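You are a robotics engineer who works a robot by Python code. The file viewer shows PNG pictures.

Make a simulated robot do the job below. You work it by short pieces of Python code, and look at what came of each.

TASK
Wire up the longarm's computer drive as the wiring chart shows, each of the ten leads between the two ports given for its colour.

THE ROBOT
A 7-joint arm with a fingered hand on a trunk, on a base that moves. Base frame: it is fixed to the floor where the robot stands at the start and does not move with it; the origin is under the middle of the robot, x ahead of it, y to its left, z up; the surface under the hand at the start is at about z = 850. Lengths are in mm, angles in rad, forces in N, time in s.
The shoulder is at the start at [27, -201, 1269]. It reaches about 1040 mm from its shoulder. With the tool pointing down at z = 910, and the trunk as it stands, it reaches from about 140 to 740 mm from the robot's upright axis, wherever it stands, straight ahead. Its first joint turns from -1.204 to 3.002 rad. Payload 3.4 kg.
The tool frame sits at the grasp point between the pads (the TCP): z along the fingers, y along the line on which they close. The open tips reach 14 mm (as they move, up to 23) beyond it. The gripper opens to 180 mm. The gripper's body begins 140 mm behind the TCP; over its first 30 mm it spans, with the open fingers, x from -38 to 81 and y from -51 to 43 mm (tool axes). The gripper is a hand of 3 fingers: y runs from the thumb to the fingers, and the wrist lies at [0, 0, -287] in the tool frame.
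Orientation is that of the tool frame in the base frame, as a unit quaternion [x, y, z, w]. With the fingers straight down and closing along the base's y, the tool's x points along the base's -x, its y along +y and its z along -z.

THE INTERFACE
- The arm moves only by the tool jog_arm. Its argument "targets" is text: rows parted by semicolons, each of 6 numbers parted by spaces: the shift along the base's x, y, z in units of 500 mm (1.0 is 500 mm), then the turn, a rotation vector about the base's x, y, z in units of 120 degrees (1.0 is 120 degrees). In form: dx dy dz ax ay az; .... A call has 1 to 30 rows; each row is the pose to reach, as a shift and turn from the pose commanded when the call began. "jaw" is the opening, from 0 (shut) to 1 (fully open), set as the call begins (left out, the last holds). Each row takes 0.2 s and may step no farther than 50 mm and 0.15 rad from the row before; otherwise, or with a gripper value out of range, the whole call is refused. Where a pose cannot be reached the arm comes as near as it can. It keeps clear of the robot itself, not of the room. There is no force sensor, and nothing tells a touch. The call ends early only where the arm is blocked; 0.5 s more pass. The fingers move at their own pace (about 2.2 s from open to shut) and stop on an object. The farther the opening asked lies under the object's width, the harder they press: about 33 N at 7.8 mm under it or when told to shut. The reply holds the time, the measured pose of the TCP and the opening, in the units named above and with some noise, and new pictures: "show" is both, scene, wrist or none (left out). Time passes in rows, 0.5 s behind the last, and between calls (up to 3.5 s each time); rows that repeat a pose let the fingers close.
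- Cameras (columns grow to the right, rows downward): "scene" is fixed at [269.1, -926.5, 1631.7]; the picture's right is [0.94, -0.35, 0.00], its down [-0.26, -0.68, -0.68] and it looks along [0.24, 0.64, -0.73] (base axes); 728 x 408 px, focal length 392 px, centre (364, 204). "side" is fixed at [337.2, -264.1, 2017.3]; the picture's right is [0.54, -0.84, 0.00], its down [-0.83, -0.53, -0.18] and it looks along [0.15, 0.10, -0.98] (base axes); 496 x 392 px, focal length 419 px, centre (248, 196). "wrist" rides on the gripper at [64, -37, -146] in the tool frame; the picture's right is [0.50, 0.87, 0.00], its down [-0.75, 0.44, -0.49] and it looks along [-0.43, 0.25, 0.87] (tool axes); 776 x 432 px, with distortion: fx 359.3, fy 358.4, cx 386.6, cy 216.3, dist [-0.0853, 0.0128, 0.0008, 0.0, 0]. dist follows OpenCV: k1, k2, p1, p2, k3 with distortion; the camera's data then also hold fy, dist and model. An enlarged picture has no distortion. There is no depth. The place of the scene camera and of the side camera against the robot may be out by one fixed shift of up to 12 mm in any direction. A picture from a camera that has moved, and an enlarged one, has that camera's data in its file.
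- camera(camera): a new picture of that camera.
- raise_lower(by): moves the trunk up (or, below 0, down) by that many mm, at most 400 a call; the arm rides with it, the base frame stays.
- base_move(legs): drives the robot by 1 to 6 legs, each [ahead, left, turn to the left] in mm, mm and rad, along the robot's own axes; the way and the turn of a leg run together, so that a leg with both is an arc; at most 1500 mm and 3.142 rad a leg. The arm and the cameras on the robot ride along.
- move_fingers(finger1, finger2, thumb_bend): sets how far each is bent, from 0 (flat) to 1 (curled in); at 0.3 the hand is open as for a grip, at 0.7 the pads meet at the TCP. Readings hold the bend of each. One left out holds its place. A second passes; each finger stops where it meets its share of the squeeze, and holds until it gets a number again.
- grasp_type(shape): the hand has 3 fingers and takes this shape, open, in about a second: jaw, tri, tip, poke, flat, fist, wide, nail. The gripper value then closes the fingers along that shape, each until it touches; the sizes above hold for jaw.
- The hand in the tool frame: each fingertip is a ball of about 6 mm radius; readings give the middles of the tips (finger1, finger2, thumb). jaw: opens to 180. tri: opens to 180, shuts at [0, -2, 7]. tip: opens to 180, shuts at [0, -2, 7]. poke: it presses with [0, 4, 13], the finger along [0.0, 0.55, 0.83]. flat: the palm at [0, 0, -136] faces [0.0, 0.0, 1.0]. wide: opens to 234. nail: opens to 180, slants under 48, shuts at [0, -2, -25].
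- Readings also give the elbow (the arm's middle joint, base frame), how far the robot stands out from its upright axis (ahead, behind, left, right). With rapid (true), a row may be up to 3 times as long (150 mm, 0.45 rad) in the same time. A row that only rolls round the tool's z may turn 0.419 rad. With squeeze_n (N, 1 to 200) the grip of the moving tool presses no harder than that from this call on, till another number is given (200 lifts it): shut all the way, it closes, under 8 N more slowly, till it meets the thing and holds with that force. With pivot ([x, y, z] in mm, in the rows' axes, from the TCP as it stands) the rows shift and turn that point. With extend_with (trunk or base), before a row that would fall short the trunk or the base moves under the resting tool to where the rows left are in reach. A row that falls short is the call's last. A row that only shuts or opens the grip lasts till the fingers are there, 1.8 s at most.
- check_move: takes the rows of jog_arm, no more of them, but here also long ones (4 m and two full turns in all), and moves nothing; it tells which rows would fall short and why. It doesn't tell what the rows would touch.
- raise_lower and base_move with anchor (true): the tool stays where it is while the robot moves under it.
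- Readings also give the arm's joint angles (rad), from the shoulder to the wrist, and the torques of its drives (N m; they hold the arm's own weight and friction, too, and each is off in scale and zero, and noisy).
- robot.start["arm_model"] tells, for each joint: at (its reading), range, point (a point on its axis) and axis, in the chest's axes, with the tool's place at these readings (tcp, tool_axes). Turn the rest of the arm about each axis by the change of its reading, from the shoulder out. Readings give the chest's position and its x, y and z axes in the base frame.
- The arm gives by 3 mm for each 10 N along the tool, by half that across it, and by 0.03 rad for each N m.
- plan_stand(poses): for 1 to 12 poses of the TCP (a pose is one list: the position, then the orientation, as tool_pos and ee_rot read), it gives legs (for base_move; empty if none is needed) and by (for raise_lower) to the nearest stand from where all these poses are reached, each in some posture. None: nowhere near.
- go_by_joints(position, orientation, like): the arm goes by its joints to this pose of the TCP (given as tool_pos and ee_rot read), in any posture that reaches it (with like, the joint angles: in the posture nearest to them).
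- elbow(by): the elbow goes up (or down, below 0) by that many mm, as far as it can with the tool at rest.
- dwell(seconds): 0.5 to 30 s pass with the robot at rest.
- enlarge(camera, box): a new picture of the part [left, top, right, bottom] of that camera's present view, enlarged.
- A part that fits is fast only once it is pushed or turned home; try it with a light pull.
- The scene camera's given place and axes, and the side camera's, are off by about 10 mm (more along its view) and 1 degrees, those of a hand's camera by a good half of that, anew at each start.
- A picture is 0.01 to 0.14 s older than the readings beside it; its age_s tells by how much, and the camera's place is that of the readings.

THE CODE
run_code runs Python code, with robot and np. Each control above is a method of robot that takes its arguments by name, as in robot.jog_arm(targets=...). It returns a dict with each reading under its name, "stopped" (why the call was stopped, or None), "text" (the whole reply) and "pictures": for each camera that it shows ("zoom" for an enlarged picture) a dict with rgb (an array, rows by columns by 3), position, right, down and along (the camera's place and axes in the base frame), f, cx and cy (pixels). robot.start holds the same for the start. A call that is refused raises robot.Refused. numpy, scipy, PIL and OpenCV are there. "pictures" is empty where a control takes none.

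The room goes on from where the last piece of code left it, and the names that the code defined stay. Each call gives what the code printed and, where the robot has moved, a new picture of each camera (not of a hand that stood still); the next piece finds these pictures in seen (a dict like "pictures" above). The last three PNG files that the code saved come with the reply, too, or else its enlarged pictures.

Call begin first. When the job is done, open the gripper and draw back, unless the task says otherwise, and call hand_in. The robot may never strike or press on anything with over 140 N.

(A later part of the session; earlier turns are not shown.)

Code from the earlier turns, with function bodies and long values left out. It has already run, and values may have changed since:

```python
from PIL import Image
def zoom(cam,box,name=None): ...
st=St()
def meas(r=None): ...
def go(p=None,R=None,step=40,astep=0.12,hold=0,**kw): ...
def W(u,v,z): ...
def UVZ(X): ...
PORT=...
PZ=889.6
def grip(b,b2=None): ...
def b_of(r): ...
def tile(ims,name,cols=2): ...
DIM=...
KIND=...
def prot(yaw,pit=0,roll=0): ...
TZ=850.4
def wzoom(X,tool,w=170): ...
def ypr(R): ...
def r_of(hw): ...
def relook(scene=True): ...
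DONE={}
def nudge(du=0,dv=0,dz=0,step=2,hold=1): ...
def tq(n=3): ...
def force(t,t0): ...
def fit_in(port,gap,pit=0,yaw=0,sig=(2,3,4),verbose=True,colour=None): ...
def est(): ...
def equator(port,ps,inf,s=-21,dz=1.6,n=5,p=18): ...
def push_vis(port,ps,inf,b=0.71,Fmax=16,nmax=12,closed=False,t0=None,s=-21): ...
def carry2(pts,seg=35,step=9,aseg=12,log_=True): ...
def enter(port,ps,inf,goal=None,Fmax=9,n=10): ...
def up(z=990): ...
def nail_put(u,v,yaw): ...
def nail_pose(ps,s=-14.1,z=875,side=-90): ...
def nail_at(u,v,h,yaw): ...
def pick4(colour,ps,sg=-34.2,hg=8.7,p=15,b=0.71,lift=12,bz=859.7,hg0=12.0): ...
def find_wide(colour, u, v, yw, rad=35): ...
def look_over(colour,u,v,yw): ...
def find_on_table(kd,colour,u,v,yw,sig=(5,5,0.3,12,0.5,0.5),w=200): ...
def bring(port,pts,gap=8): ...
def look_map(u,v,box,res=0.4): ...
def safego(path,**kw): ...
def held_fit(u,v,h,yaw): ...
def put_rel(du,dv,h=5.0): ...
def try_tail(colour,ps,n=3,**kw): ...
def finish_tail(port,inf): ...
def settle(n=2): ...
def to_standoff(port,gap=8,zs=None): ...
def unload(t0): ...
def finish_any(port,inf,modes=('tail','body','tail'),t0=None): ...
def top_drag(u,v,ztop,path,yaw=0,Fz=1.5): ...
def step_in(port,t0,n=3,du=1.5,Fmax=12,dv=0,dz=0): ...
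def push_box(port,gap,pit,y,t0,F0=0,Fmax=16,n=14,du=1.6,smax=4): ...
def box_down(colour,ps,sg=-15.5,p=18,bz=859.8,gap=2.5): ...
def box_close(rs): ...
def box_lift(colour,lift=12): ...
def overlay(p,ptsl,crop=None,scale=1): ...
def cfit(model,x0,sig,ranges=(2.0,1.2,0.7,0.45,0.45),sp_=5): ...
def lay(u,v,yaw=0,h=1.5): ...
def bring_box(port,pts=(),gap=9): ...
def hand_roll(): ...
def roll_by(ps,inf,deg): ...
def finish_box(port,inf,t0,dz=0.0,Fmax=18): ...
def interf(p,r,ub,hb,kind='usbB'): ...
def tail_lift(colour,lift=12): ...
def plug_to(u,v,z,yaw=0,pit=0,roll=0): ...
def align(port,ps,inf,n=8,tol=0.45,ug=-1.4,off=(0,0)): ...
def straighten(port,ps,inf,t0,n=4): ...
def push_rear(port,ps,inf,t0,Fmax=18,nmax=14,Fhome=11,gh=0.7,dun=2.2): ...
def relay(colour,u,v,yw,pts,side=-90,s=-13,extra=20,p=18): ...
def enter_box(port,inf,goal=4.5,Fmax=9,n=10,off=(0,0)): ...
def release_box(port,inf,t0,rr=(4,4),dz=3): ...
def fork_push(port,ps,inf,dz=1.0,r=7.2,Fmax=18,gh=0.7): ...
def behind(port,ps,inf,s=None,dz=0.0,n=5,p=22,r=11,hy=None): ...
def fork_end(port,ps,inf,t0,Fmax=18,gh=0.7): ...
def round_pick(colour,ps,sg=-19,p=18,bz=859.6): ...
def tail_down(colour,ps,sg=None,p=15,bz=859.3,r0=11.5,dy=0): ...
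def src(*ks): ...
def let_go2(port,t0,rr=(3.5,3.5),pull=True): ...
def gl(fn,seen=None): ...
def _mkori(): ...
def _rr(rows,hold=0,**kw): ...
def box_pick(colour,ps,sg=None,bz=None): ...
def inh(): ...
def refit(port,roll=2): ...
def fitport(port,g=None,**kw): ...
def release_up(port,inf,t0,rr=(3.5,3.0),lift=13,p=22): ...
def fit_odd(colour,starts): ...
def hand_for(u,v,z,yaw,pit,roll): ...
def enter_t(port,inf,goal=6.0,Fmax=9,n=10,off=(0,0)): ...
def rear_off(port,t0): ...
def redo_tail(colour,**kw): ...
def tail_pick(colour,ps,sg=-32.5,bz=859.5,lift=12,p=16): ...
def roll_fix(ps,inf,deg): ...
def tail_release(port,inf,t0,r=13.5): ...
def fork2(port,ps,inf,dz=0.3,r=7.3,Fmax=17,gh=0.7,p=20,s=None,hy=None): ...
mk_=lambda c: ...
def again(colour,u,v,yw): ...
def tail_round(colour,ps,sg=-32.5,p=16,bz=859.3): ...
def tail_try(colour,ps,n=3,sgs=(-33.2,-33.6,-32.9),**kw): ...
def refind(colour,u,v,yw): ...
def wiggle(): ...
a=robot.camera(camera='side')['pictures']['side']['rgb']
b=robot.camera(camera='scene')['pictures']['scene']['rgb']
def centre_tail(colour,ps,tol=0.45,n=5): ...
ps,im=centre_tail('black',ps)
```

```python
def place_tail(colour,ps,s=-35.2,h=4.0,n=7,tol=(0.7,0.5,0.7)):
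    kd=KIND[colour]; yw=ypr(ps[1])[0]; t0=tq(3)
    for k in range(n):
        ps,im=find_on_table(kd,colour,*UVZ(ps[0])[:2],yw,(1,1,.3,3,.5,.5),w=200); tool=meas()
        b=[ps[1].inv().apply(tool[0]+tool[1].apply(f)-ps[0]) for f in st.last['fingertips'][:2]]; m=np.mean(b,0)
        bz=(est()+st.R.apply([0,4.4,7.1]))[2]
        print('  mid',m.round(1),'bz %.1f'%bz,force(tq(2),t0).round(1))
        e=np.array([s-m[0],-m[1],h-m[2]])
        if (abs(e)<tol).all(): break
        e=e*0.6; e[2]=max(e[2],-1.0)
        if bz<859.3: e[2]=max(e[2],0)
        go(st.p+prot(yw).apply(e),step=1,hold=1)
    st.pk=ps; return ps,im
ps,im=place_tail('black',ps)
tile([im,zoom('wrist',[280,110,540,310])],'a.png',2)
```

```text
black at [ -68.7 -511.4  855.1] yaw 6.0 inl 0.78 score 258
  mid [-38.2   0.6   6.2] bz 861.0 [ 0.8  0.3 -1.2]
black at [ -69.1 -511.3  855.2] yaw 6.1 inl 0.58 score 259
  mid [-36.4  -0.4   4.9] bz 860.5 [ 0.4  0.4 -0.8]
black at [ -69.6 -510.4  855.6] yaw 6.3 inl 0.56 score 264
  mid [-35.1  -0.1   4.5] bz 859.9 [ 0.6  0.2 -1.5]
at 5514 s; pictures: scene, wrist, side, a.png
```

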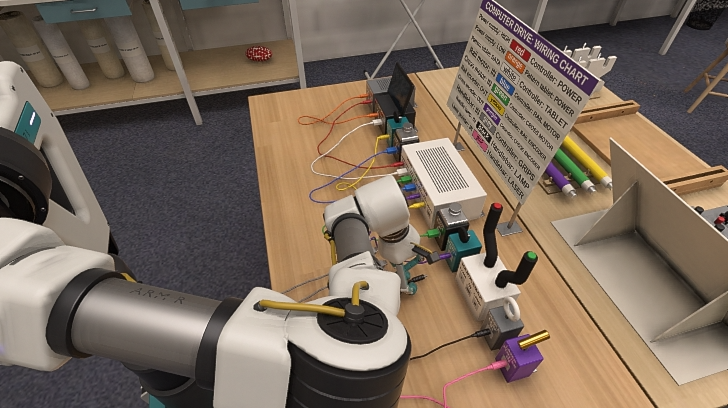

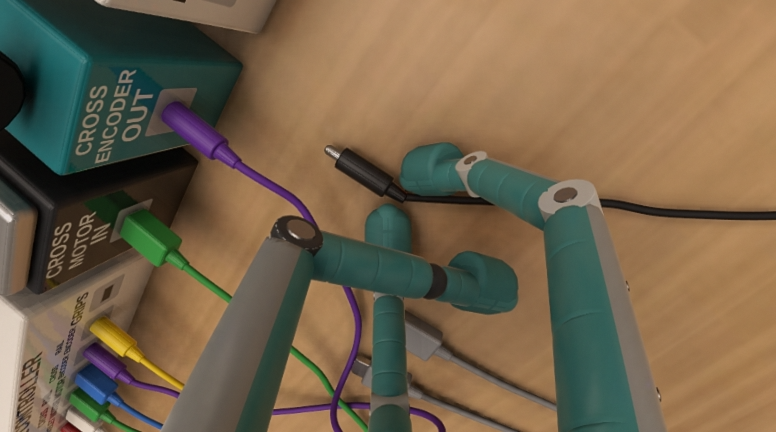

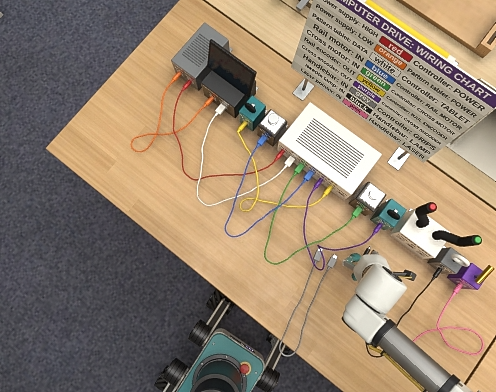

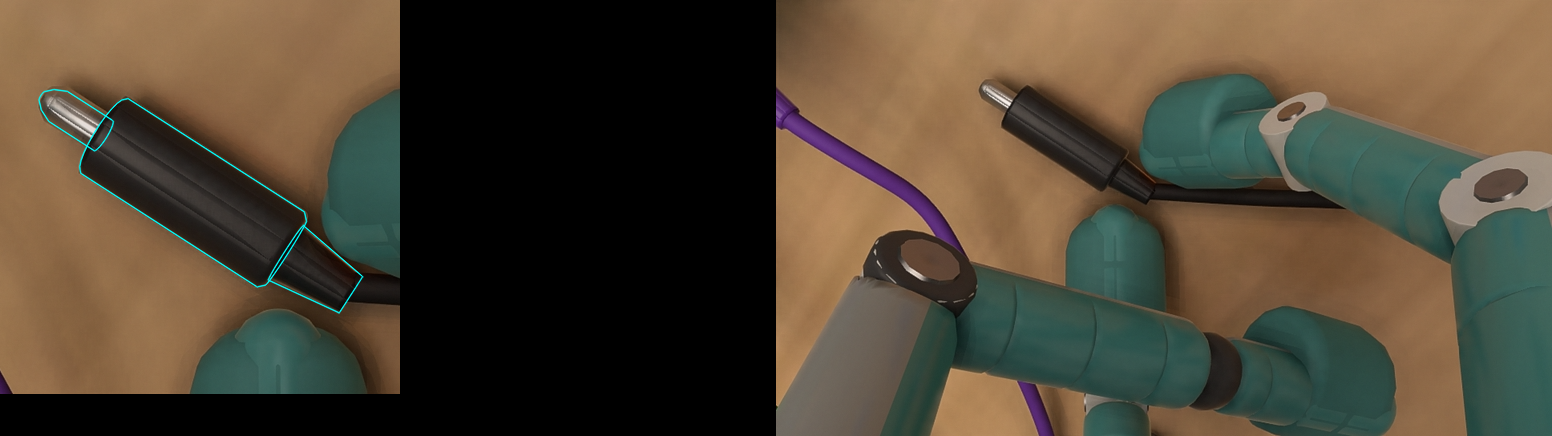

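```python
st.dbg=[im]; grip(0.71); print(st.last['fingertips'][:2]); ps2,ims=tail_lift('black'); tile(st.dbg[1:]+ims,'a.png',2)
if ps2 is not None: inh()
```

```text
[[5.0, 0.9, 6.6], [-5.5, 1.0, 6.7]]
plug [ -64.8 -511.7  865.5] ypr [ 6.  -3.4 -0. ] inl 0.79 balls [-33.1  -4.5   5.4] [-32.9   6.5   4.5]
frac 0.82 relyaw 0.1 [[5.5, 0.9, 5.8], [-5.5, 1.0, 6.7]]
plug [ -65. -512.  865.] [ 6.  -3.4 -0. ] H [  0.9 -28.5  21.8] [[5.5, 0.9, 5.8], [-5.5, 1.0, 6.7]] [287.1, -789.7, 1299.5]
at 5516 s; pictures: scene, wrist, side, a.png
```

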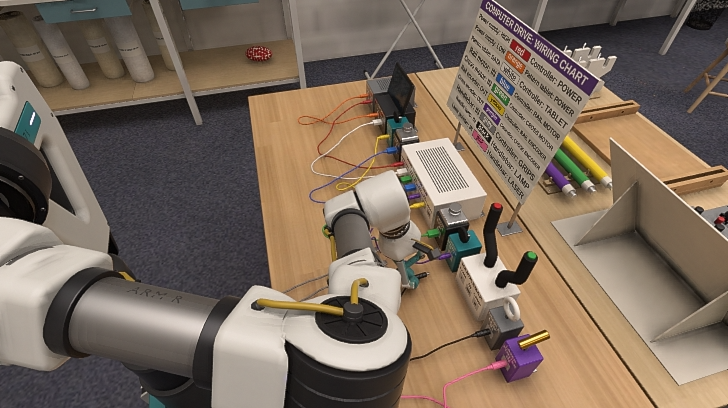

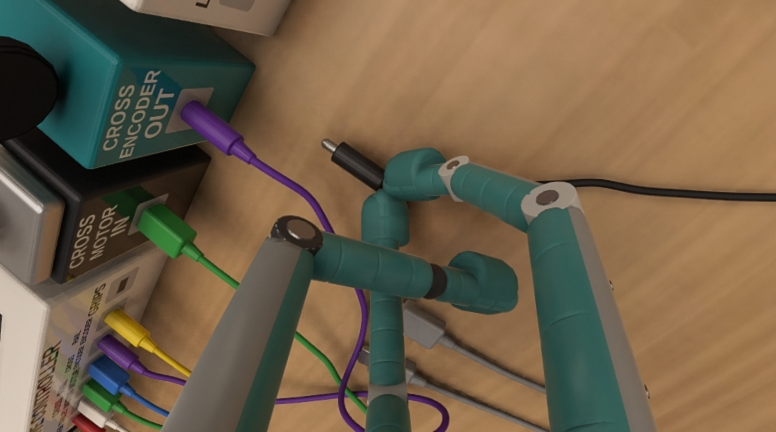

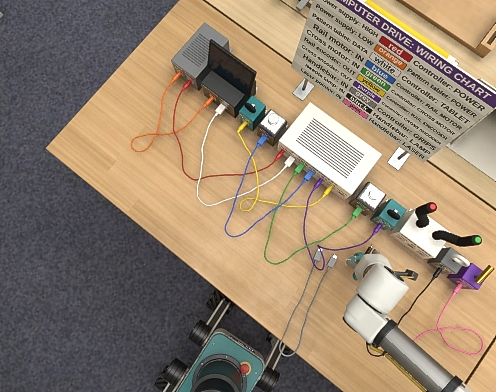

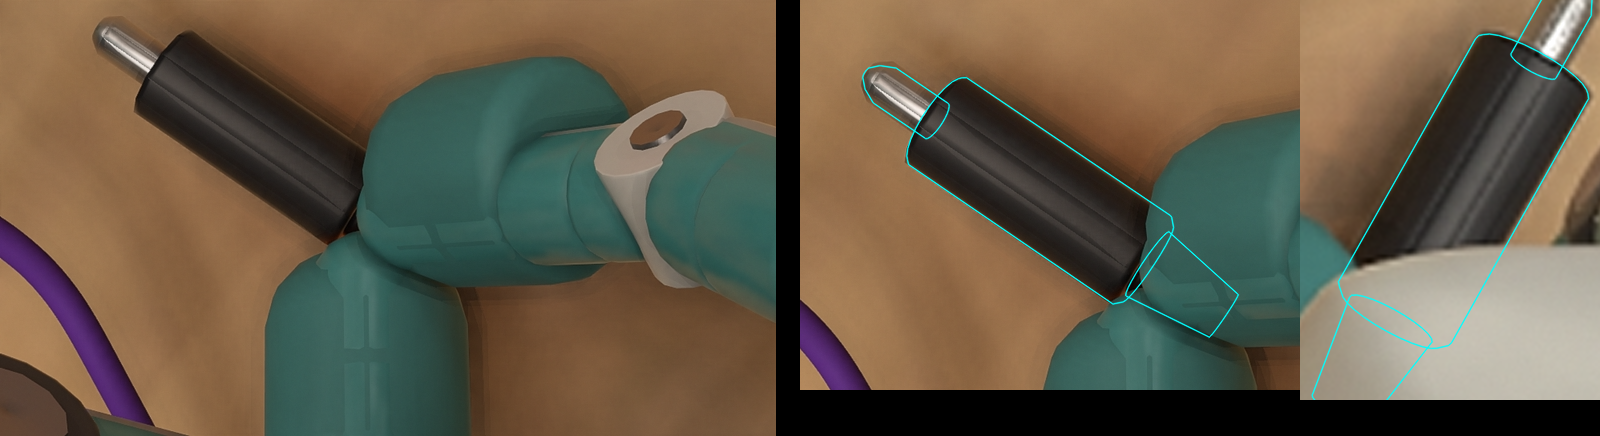

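```python
port='h_lamp'
wiggle(); carry2([(-62,-560,869,4),(-58,-618,872,0)],seg=15,step=5,aseg=7); inh(); ps,im=relook(); tile([im,wzoom(W(-30,-620,880),meas(),400)],'a.png',2)
```

```text
wiggle [-0.2, -1.2, -1.4] [[6.4, 1.9, 5.5], [-5.5, 1.0, 6.7]]
relyaw [-1.6, -1.8, -1.7, -1.7, -2.6, -3.9, -3.8, -4.1]
plug [ -59. -615.  872.] [-0.1 -5.2 -0.3] H [  2.9 -28.   23.5] [[6.4, 1.9, 5.5], [-5.5, 1.0, 6.7]] [235.2, -856.4, 1313.1]
plug [ -57.1 -615.4  870.8] ypr [-0.1 -5.3 -0.3] inl 0.92 balls [-34.9  -7.    8.2] [-34.5   5.    7.4]
at 5527 s; pictures: scene, wrist, side, a.png
```

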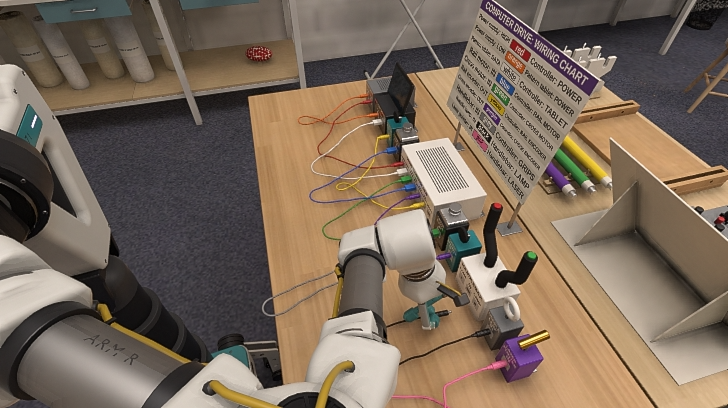

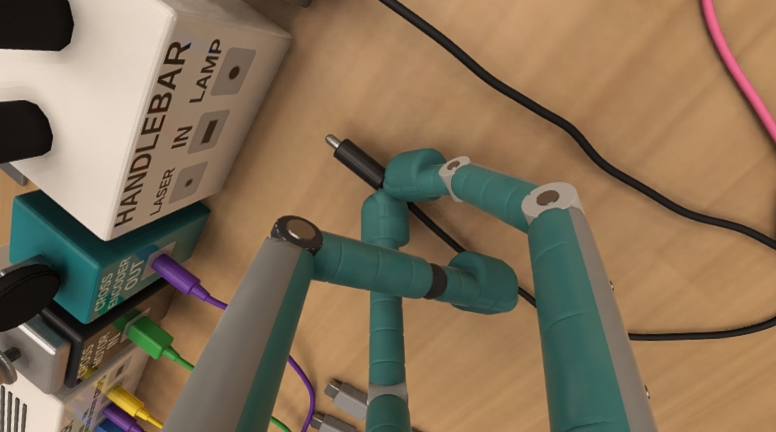

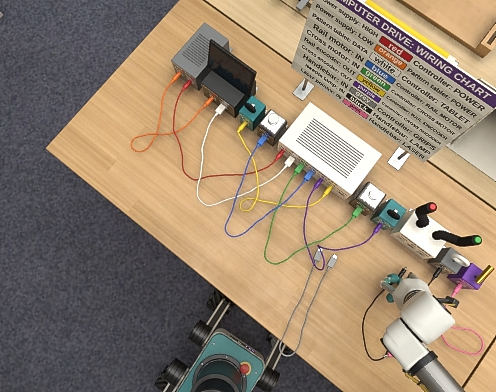

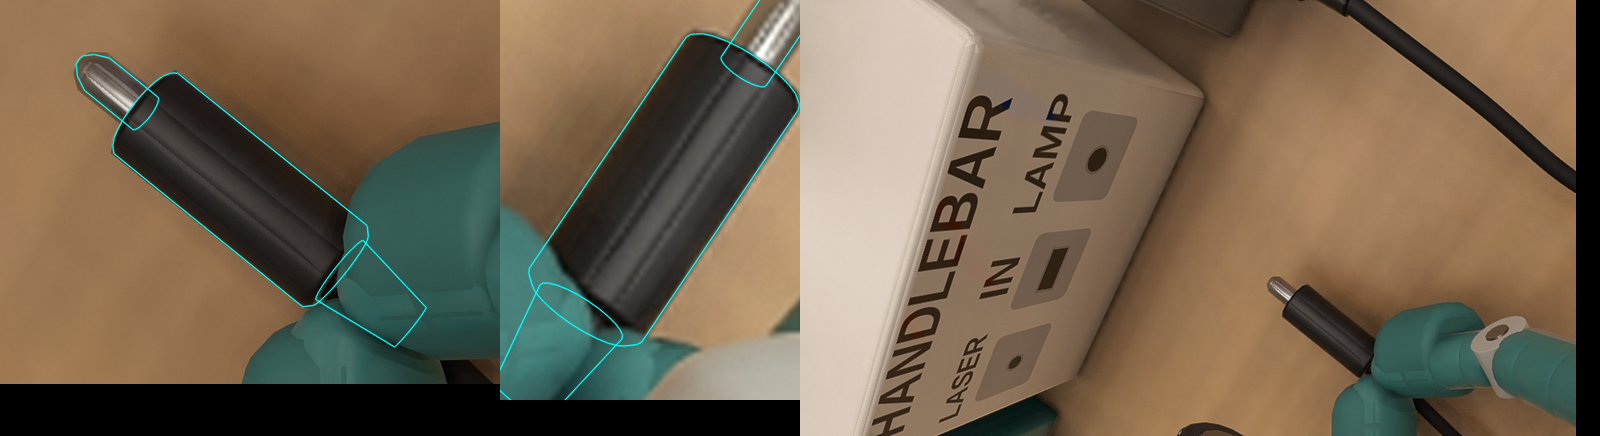

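```python
carry2([(-48,-620.7,887,0)],seg=10,step=4,aseg=7); ps,im=relook()
ps,inf,im=to_standoff(port,gap=8); ps,inf,ims=align(port,ps,inf); tile([im]+ims[-1:],'a.png',1)
```

```text
relyaw [-4.7, -5.1, -5.2]
plug [ -47.9 -618.1  889.5] ypr [ 0.8 -5.2 -0.3] inl 0.92 balls [-34.1  -6.    6.4] [-33.7   5.9   5.6]
tip [-5.7 -1.3 -2.2] root [-15.2  -1.1  -2.2] ypr [-0.9 -0.2 -0.3] inl 0.93 ncc 0.71 dt [ 1.3  1.5 -0.9] [-0. -0.] balls [-34.2  -6.5   7.2] [-33.9   5.4   6.4]
tip [-4.7  1.  -0.6] root [-14.2   1.1  -0.5] ypr [-0.8 -0.5 -0.3] inl 0.92 ncc 0.74 dt [-0.1  0.3 -0.7] [ 0.1 -0.1] balls [-34.4  -6.6   7.2] [-34.1   5.4   6.4]
tip [-2.  -0.1  1.1] root [-11.5   0.1   1.2] ypr [-1.  -0.6 -0.2] inl 0.91 ncc 0.71 dt [ 0.7 -1.4 -0.6] [-0.  -0.1] balls [-34.5  -6.6   7.3] [-34.2   5.3   6.5]
tip [-1.3 -0.   0.3] root [-10.8   0.1   0.3] ypr [-0.9 -0.5 -0.4] inl 0.92 ncc 0.71 dt [ 1.6 -0.3 -0.6] [ 0.  -0.1] balls [-34.6  -6.8   7.6] [-34.3   5.2   6.9]
at 5534 s; pictures: scene, wrist, side, a.png
```

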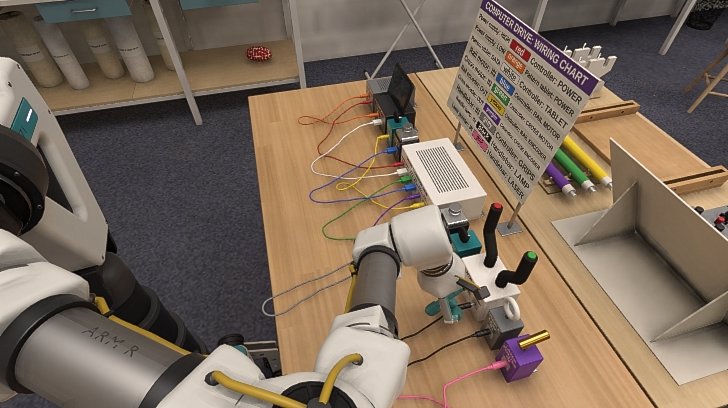

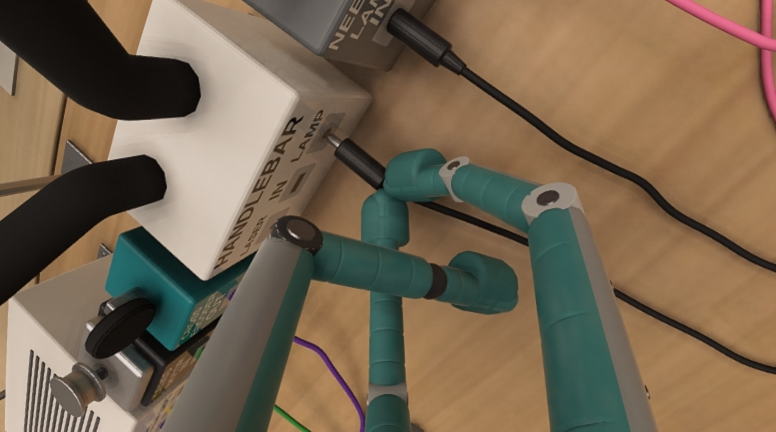

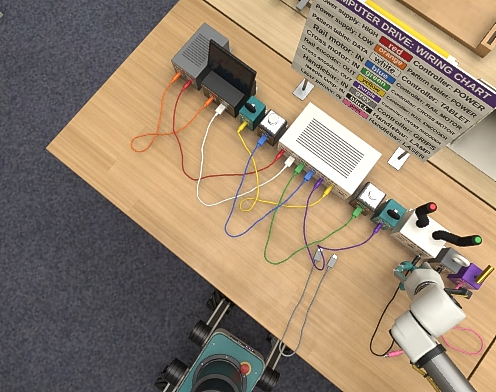

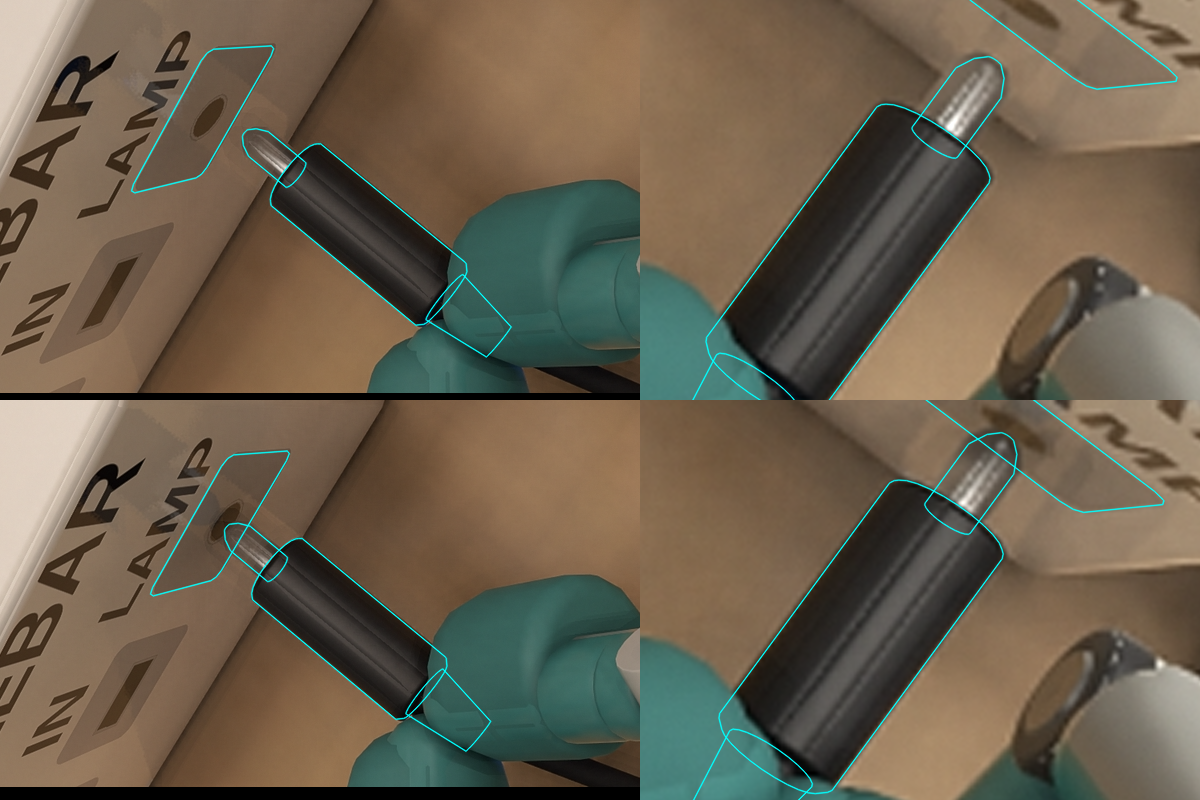

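```python
ps,inf,ims,t0=enter(port,ps,inf,goal=2.8,Fmax=7); tile(ims[-2:],'a.png',1); print(inf['gap'])
```

```text
tip [ 0.2 -0.3 -0.3] root [-9.3 -0.1 -0.2] ypr [-1.2 -0.5 -0.2] inl 0.91 ncc 0.70 dt [ 0.5 -0.7  0.2] [ 0. -0.] balls [-34.5  -6.8   7.7] [-34.3   5.2   6.9]
     F [ 0.9  0.2 -0.7] [[6.4, 1.9, 5.5], [-5.5, 1.0, 6.7]]
tip [ 0.8 -0.3 -0.4] root [-8.7  0.  -0.5] ypr [-1.8  0.6 -0.2] inl 0.99 ncc 0.70 dt [ 0.8 -0.7  0.7] [ 0.  -0.1] balls [-35.3  -5.5   6.8] [-34.6   4.4   6. ]
     F [ 1.4  0.1 -0.1] [[4.7, 3.8, 6.4], [-5.0, 2.5, 7.8]]
tip [ 1.2 -0.3 -0.4] root [-8.3  0.1 -0.6] ypr [-2.1  1.3 -0.2] inl 0.99 ncc 0.70 dt [ 0.1 -0.2  1.1] [-0.  -0.1] balls [-34.7  -5.5   7. ] [-34.    4.3   6.1]
     F [ 3.   0.1 -0.7] [[4.7, 3.8, 6.4], [-5.0, 2.5, 7.8]]
tip [ 1.9 -0.3 -0.6] root [-7.6  0.  -0.8] ypr [-1.9  1.2 -0.4] inl 0.99 ncc 0.70 dt [0.9 0.4 0.4] [ 0.1 -0.1] balls [-33.7  -5.1   6.5] [-34.4   3.9   6.6]
     F [ 2.9 -0.2  0.8] [[4.4, 3.9, 7.1], [-4.7, 3.7, 7.1]]
gap 7.2 depth 2.3 yaw -2.1 pit 1.5 roll 0.0 off [-0.3 -0.2] inl 0.99 ncc 0.67 score 520 dt [-0.   0.1  0.5] balls [-33.1  -5.2   7.3] [-34.    3.8   7.4]
     F [ 4.5 -0.  -0.2] [[4.4, 3.9, 7.1], [-4.7, 3.8, 7.0]]
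gap 6.2 depth 3.3 yaw -3.2 pit 9.9 roll 0.0 off [-0.3 -0.5] inl 0.96 ncc 0.62 score 387 dt [ 1.1 -1.2  0.2] balls [-27.2  -7.7  12.1] [-26.4   3.1  15.7]
     F [-0.8 -0.2 -0.1] [[6.1, 2.6, 7.4], [-4.6, -0.2, 4.4]]
6.186398361805407
at 5543 s; pictures: scene, wrist, side, a.png
```

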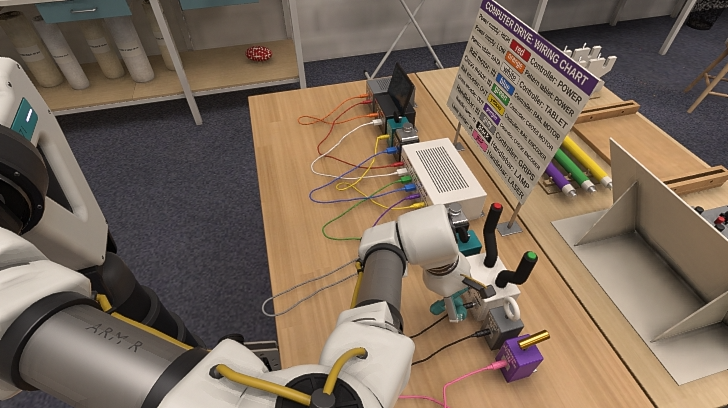

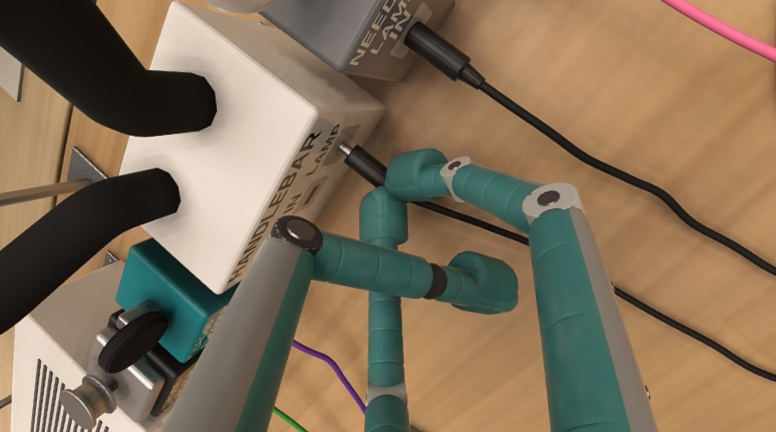

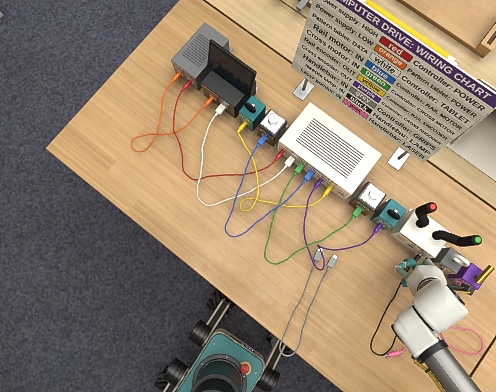

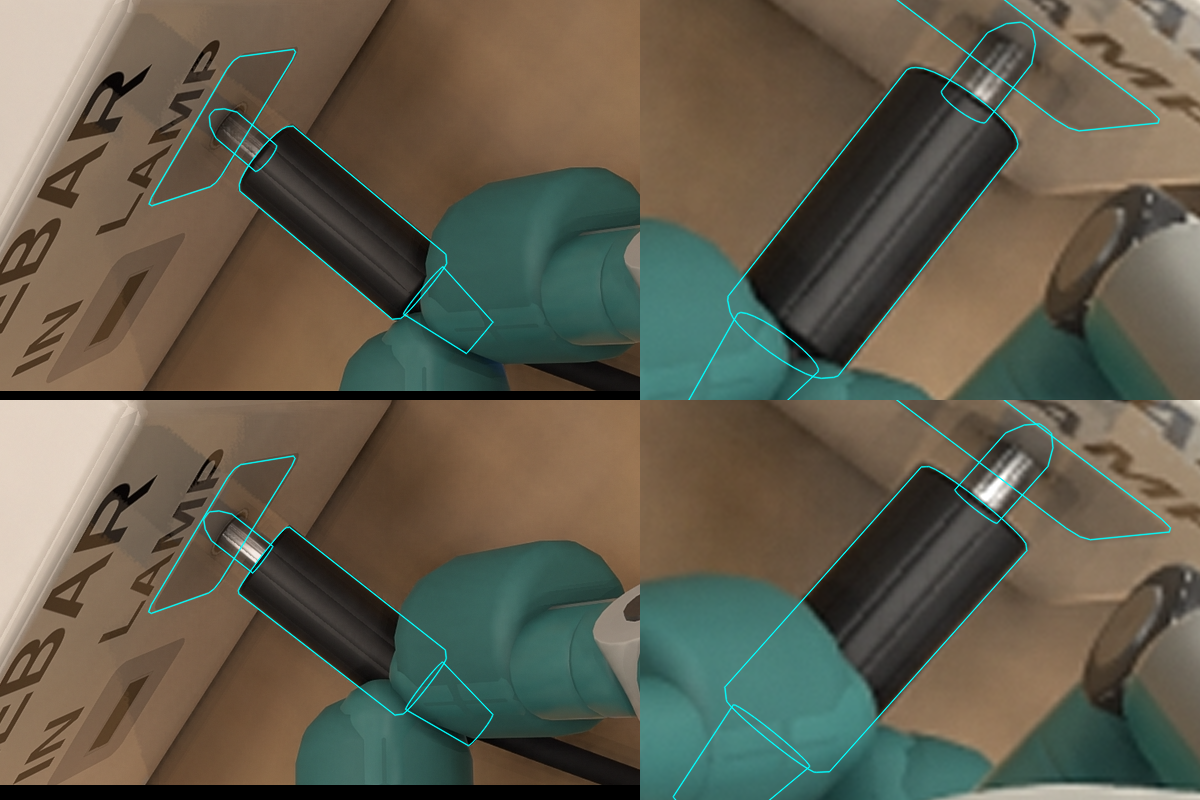

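```python
nudge(0,0,2,hold=0); grip(0.68); grip(b_of(r_of(5.8)+3.5)); st.last=robot.dwell(seconds=0.5)
ps,inf,im=fit_in(port,inf['gap'],inf['pit']+1,inf['yaw'],sig=(1.5,2,3))
ps,inf,im1=equator(port,ps,inf,s=-21,dz=1.0,p=16); tile([im,im1],'a.png',1)
```

```text
gap 6.1 depth 3.4 yaw -2.5 pit 8.8 roll -0.0 off [-0.2 -0.3] inl 0.84 ncc 0.65 score 700 dt [ 0.9 -0.4  0.5] balls [-31.5 -16.5  10.4] [-35.8  13.8  12.1]
gap 6.1 depth 3.4 yaw -2.7 pit 8.7 roll -0.0 off [-0.3 -0.4] inl 0.80 ncc 0.50 score 697 dt [ 0.1 -0.1 -0.1] balls [-21.1 -15.4   1.9] [-22.2  15.2   3.1]
gap 6.2 depth 3.3 yaw -2.8 pit 8.8 roll 0.0 off [-0.3 -0.4] inl 0.82 ncc 0.51 score 698 dt [ 1.7 -0.3  0.1] balls [-22.3 -16.1   0.6] [-23.4  14.5   1.7]
gap 6.2 depth 3.3 yaw -2.7 pit 8.7 roll 0.0 off [-0.3 -0.4] inl 0.80 ncc 0.54 score 668 dt [ 0.8  0.2 -0.1] balls [-22.9 -15.6   0.8] [-23.9  15.    1.9]
gap 6.1 depth 3.4 yaw -2.6 pit 8.4 roll 0.0 off [-0.2 -0.3] inl 0.82 ncc 0.49 score 622 dt [0.1 0.3 0.4] balls [-21.6 -15.   -2.3] [-22.5  15.6  -1.2]
gap 6.2 depth 3.3 yaw -2.6 pit 8.4 roll 0.0 off [-0.2 -0.4] inl 0.81 ncc 0.50 score 637 dt [ 0.6 -0.8  0.1] balls [-21.9 -15.3  -0.4] [-22.9  15.3   0.8]
  residual [ 0.2  0.1 -0.2]
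at 5550 s; pictures: scene, wrist, side, a.png
```

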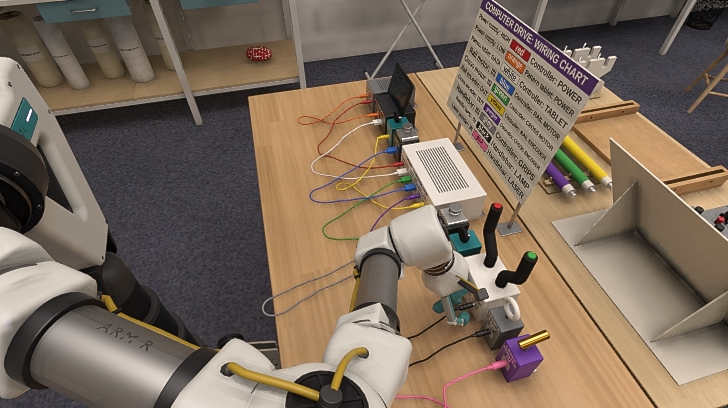

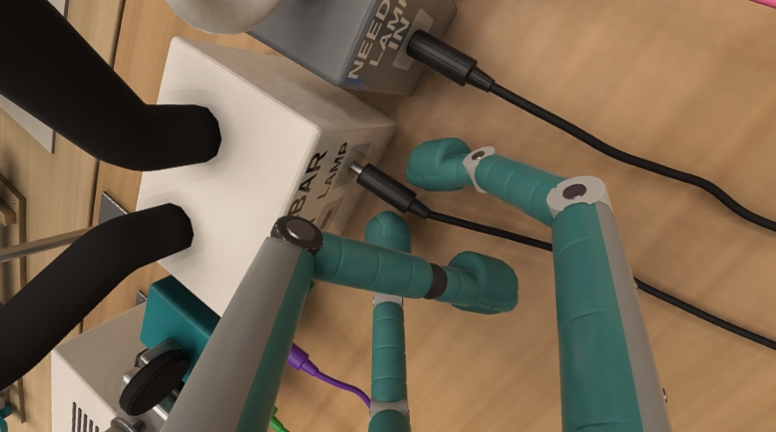

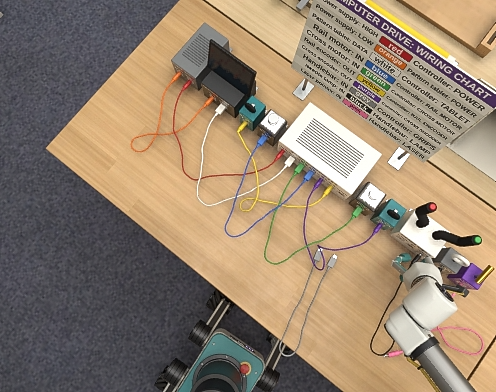

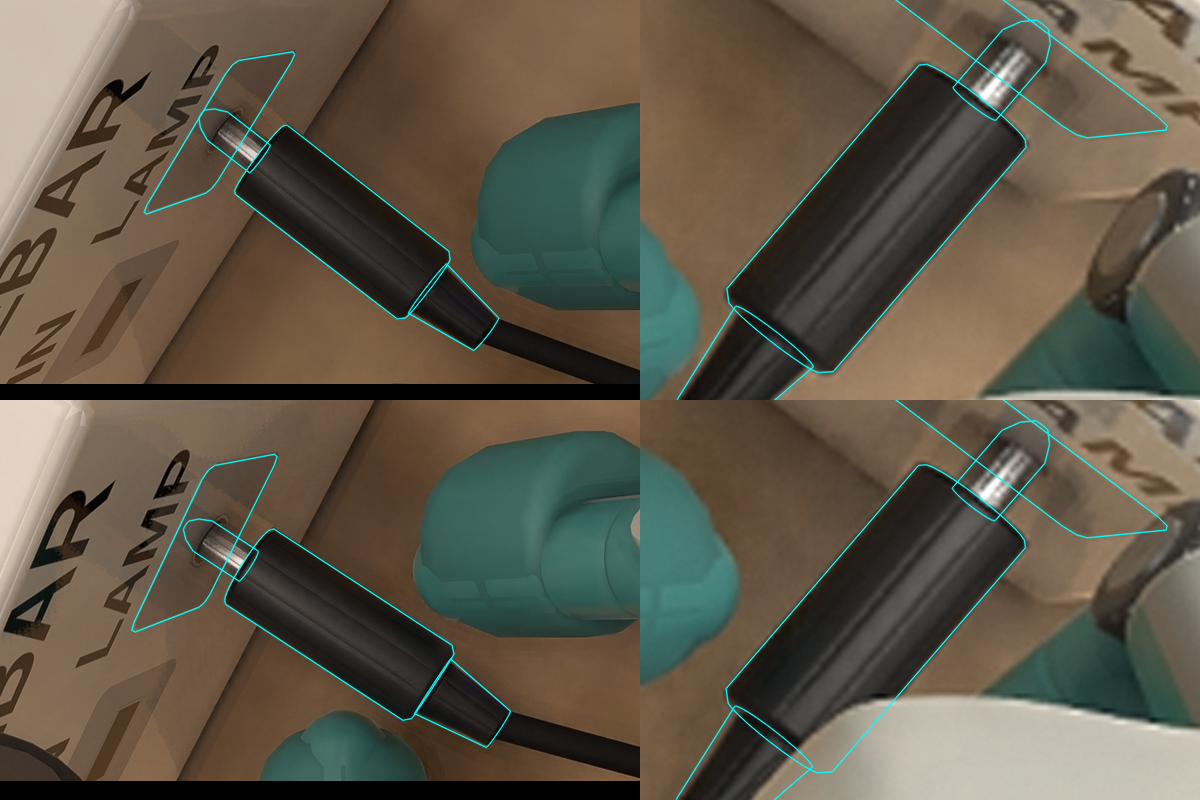

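```python
ps,inf,ims,t0=push_vis(port,ps,inf,nmax=14); tile(ims[-2:],'a.png',1)
```

```text
closed [[9.4, 2.8, 7.5], [-8.8, 3.0, 7.8]] [5.2 0.6 0.6]
gap 6.1 depth 3.4 yaw -3.2 pit 9.2 roll 0.0 off [-0.4 -0.2] inl 0.79 ncc 0.50 score 646 dt [ 0.5 -0.3 -0. ] balls [-19.9 -10.8   1.9] [-20.2   7.4   1.6]
gap 5.4 depth 4.1 yaw -2.7 pit 4.1 roll -0.0 off [-0.6  0.1] inl 0.80 ncc 0.37 score 549 dt [ 0.4 -1.1  0.4] balls [-19.4 -11.1   3. ] [-20.4   6.8   2. ]
     F [ 6.5 -0.1 -0.2] [[9.4, 2.8, 7.5], [-8.5, 3.9, 8.0]]
gap 5.0 depth 4.5 yaw -0.9 pit 3.8 roll 0.0 off [-0.6  0.2] inl 0.66 ncc 0.49 score 550 dt [-0.2 -0.2 -0.1] balls [-19.3 -11.7   4.4] [-21.6   6.9   3.5]
     F [5.8 0.6 1.5] [[9.4, 2.8, 7.5], [-9.2, 5.6, 7.6]]
gap 4.7 depth 4.8 yaw -1.0 pit 3.6 roll -0.0 off [-0.9  0.2] inl 0.64 ncc 0.44 score 506 dt [-0.6 -0.4 -0.6] balls [-20.5 -11.6   5.5] [-21.1   6.3   5. ]
     F [ 7.  -0.2  1.8] [[8.7, 4.4, 7.6], [-9.2, 5.6, 7.6]]
gap 4.8 depth 4.7 yaw 0.6 pit -2.0 roll -0.0 off [-0.8  0.4] inl 0.62 ncc 0.35 score 460 dt [ 1.8 -1.4  0.6] balls [-20.5 -10.4   2.7] [-19.9   7.6   2.3]
     F [7.9 0.7 2.7] [[8.8, 5.4, 7.7], [-9.2, 5.9, 7.9]]
gap 4.8 depth 4.7 yaw 1.3 pit -3.2 roll -0.0 off [-0.7  0.3] inl 0.72 ncc 0.32 score 444 dt [ 0.7 -1.7  0.7] balls [-20.  -11.3   2.2] [-20.5   7.5   1.7]
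     F [10.7 -0.3  0.6] [[9.4, 6.4, 8.2], [-9.3, 8.2, 8.0]]
gap 4.7 depth 4.8 yaw 0.3 pit 1.2 roll 0.0 off [-0.7  0.1] inl 0.66 ncc 0.39 score 466 dt [ 1.4 -0.8 -0.3] balls [-19.1 -11.3   3.1] [-19.4   7.2   2.6]
     F [11.9  0.8 -0.1] [[9.4, 6.4, 8.2], [-9.1, 7.7, 8.2]]
gap 4.4 depth 5.1 yaw -1.1 pit 3.7 roll -0.0 off [-0.4  0.2] inl 0.62 ncc 0.37 score 410 dt [ 0.6 -0.9 -0.5] balls [-19.5 -11.    2.7] [-19.7   7.7   2.1]
     F [14.2  1.3 -0.7] [[9.7, 8.4, 8.1], [-9.0, 9.2, 8.4]]
gap 4.3 depth 5.2 yaw 0.4 pit -1.6 roll 0.0 off [-0.7  0.2] inl 0.65 ncc 0.25 score 350 dt [-1.1 -1.1  0. ] balls [-21.1 -10.1   1.5] [-22.    8.1   0.2]
     F [12.6  0.3  2.8] [[9.4, 8.1, 7.8], [-8.8, 10.3, 8.4]]
gap 3.0 depth 6.5 yaw -3.5 pit 5.1 roll -0.0 off [-0.1  0. ] inl 0.55 ncc 0.23 score 287 dt [-1.3 -1.2 -1. ] balls [-19.5 -11.8   3.8] [-22.    6.9   3.5]
     F [15.1  1.2  0.3] [[9.5, 8.5, 9.1], [-9.2, 10.7, 8.9]]
gap 3.4 depth 6.1 yaw 1.8 pit -5.4 roll 0.0 off [-0.2  0. ] inl 0.60 ncc 0.15 score 200 dt [ 0.6  0.2 -0.2] balls [-19.6 -10.4   0.7] [-19.8   8.8  -0.1]
     F [14.7  0.6  3.3] [[9.8, 10.0, 9.0], [-9.3, 11.9, 9.2]]
gap 4.2 depth 5.3 yaw 1.9 pit -4.3 roll -0.0 off [-0.4  0.1] inl 0.75 ncc 0.20 score 267 dt [ 0.   0.2 -0.2] balls [-18.8 -10.2   0.4] [-19.    9.   -0.5]
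     F [15.7  0.3  0.1] [[9.8, 10.0, 9.0], [-9.3, 11.9, 9.2]]
gap -2.3 depth 11.8 yaw -1.4 pit 5.6 roll -0.0 off [ 0.2 -0. ] inl 0.66 ncc 0.27 score 378 dt [ 0.8 -0.1  0.2] balls [-18.4 -11.1   2.3] [-21.2   8.    1.5]
     F [10.8  0.8  1.2] [[9.8, 8.1, 9.1], [-9.3, 11.3, 9.0]]
gap -3.9 depth 13.4 yaw -2.0 pit 6.2 roll -0.0 off [0.3 0. ] inl 0.65 ncc 0.23 score 393 dt [ 1.2 -0.8  0.2] balls [-19.4 -11.6   3.4] [-21.6   6.8   1.7]
     F [13.5  0.7  1.3] [[10.1, 9.3, 8.2], [-8.3, 11.9, 9.3]]
at 5569 s; pictures: scene, wrist, side, a.png
```

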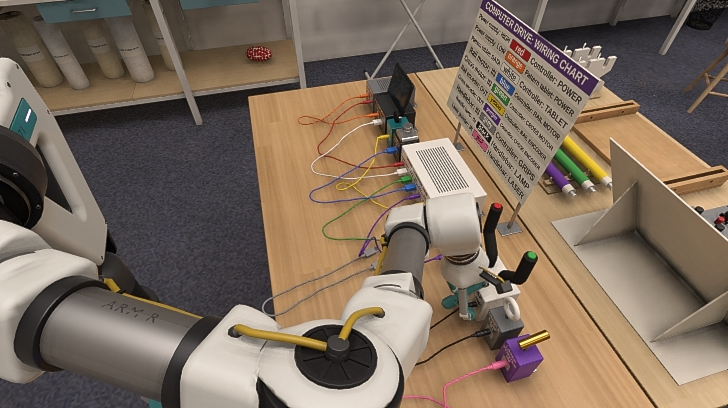

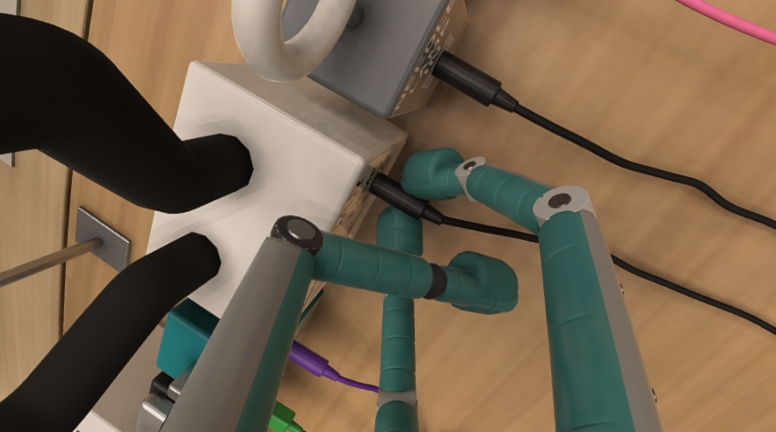

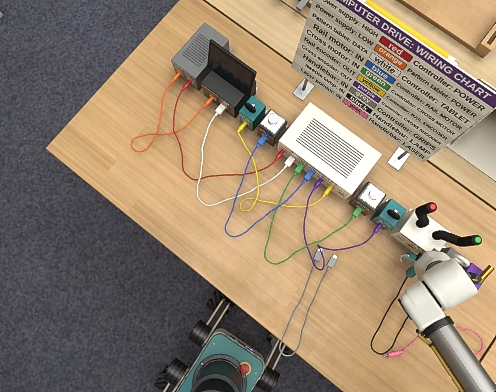

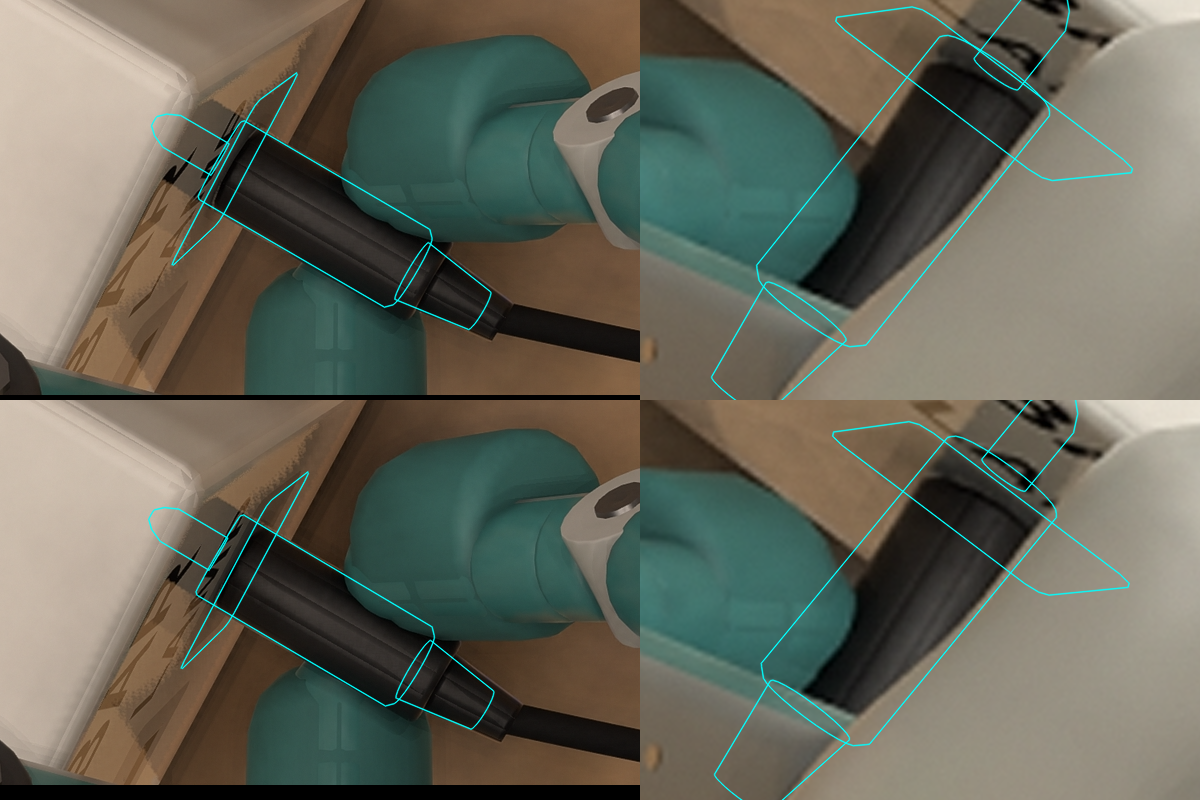

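```python
ps,inf,im=let_go2(port,t0,rr=(3.5,3.5)); tile([im,wzoom(W(-8,PORT[port],PZ),meas(),110)],'a.png',1)
```

```text
pull [-2.  -0.2  4.2]
gap -1.3 depth 10.8 yaw 1.5 pit -3.0 roll -0.0 off [-0.4  0. ] inl 0.75 ncc 0.66 score 648 dt [ 0.4 -0.4  0.4] balls [-47.1 -17.1  23. ] [-47.1  13.8  23.1]
at 5579 s; pictures: scene, wrist, side, a.png
```

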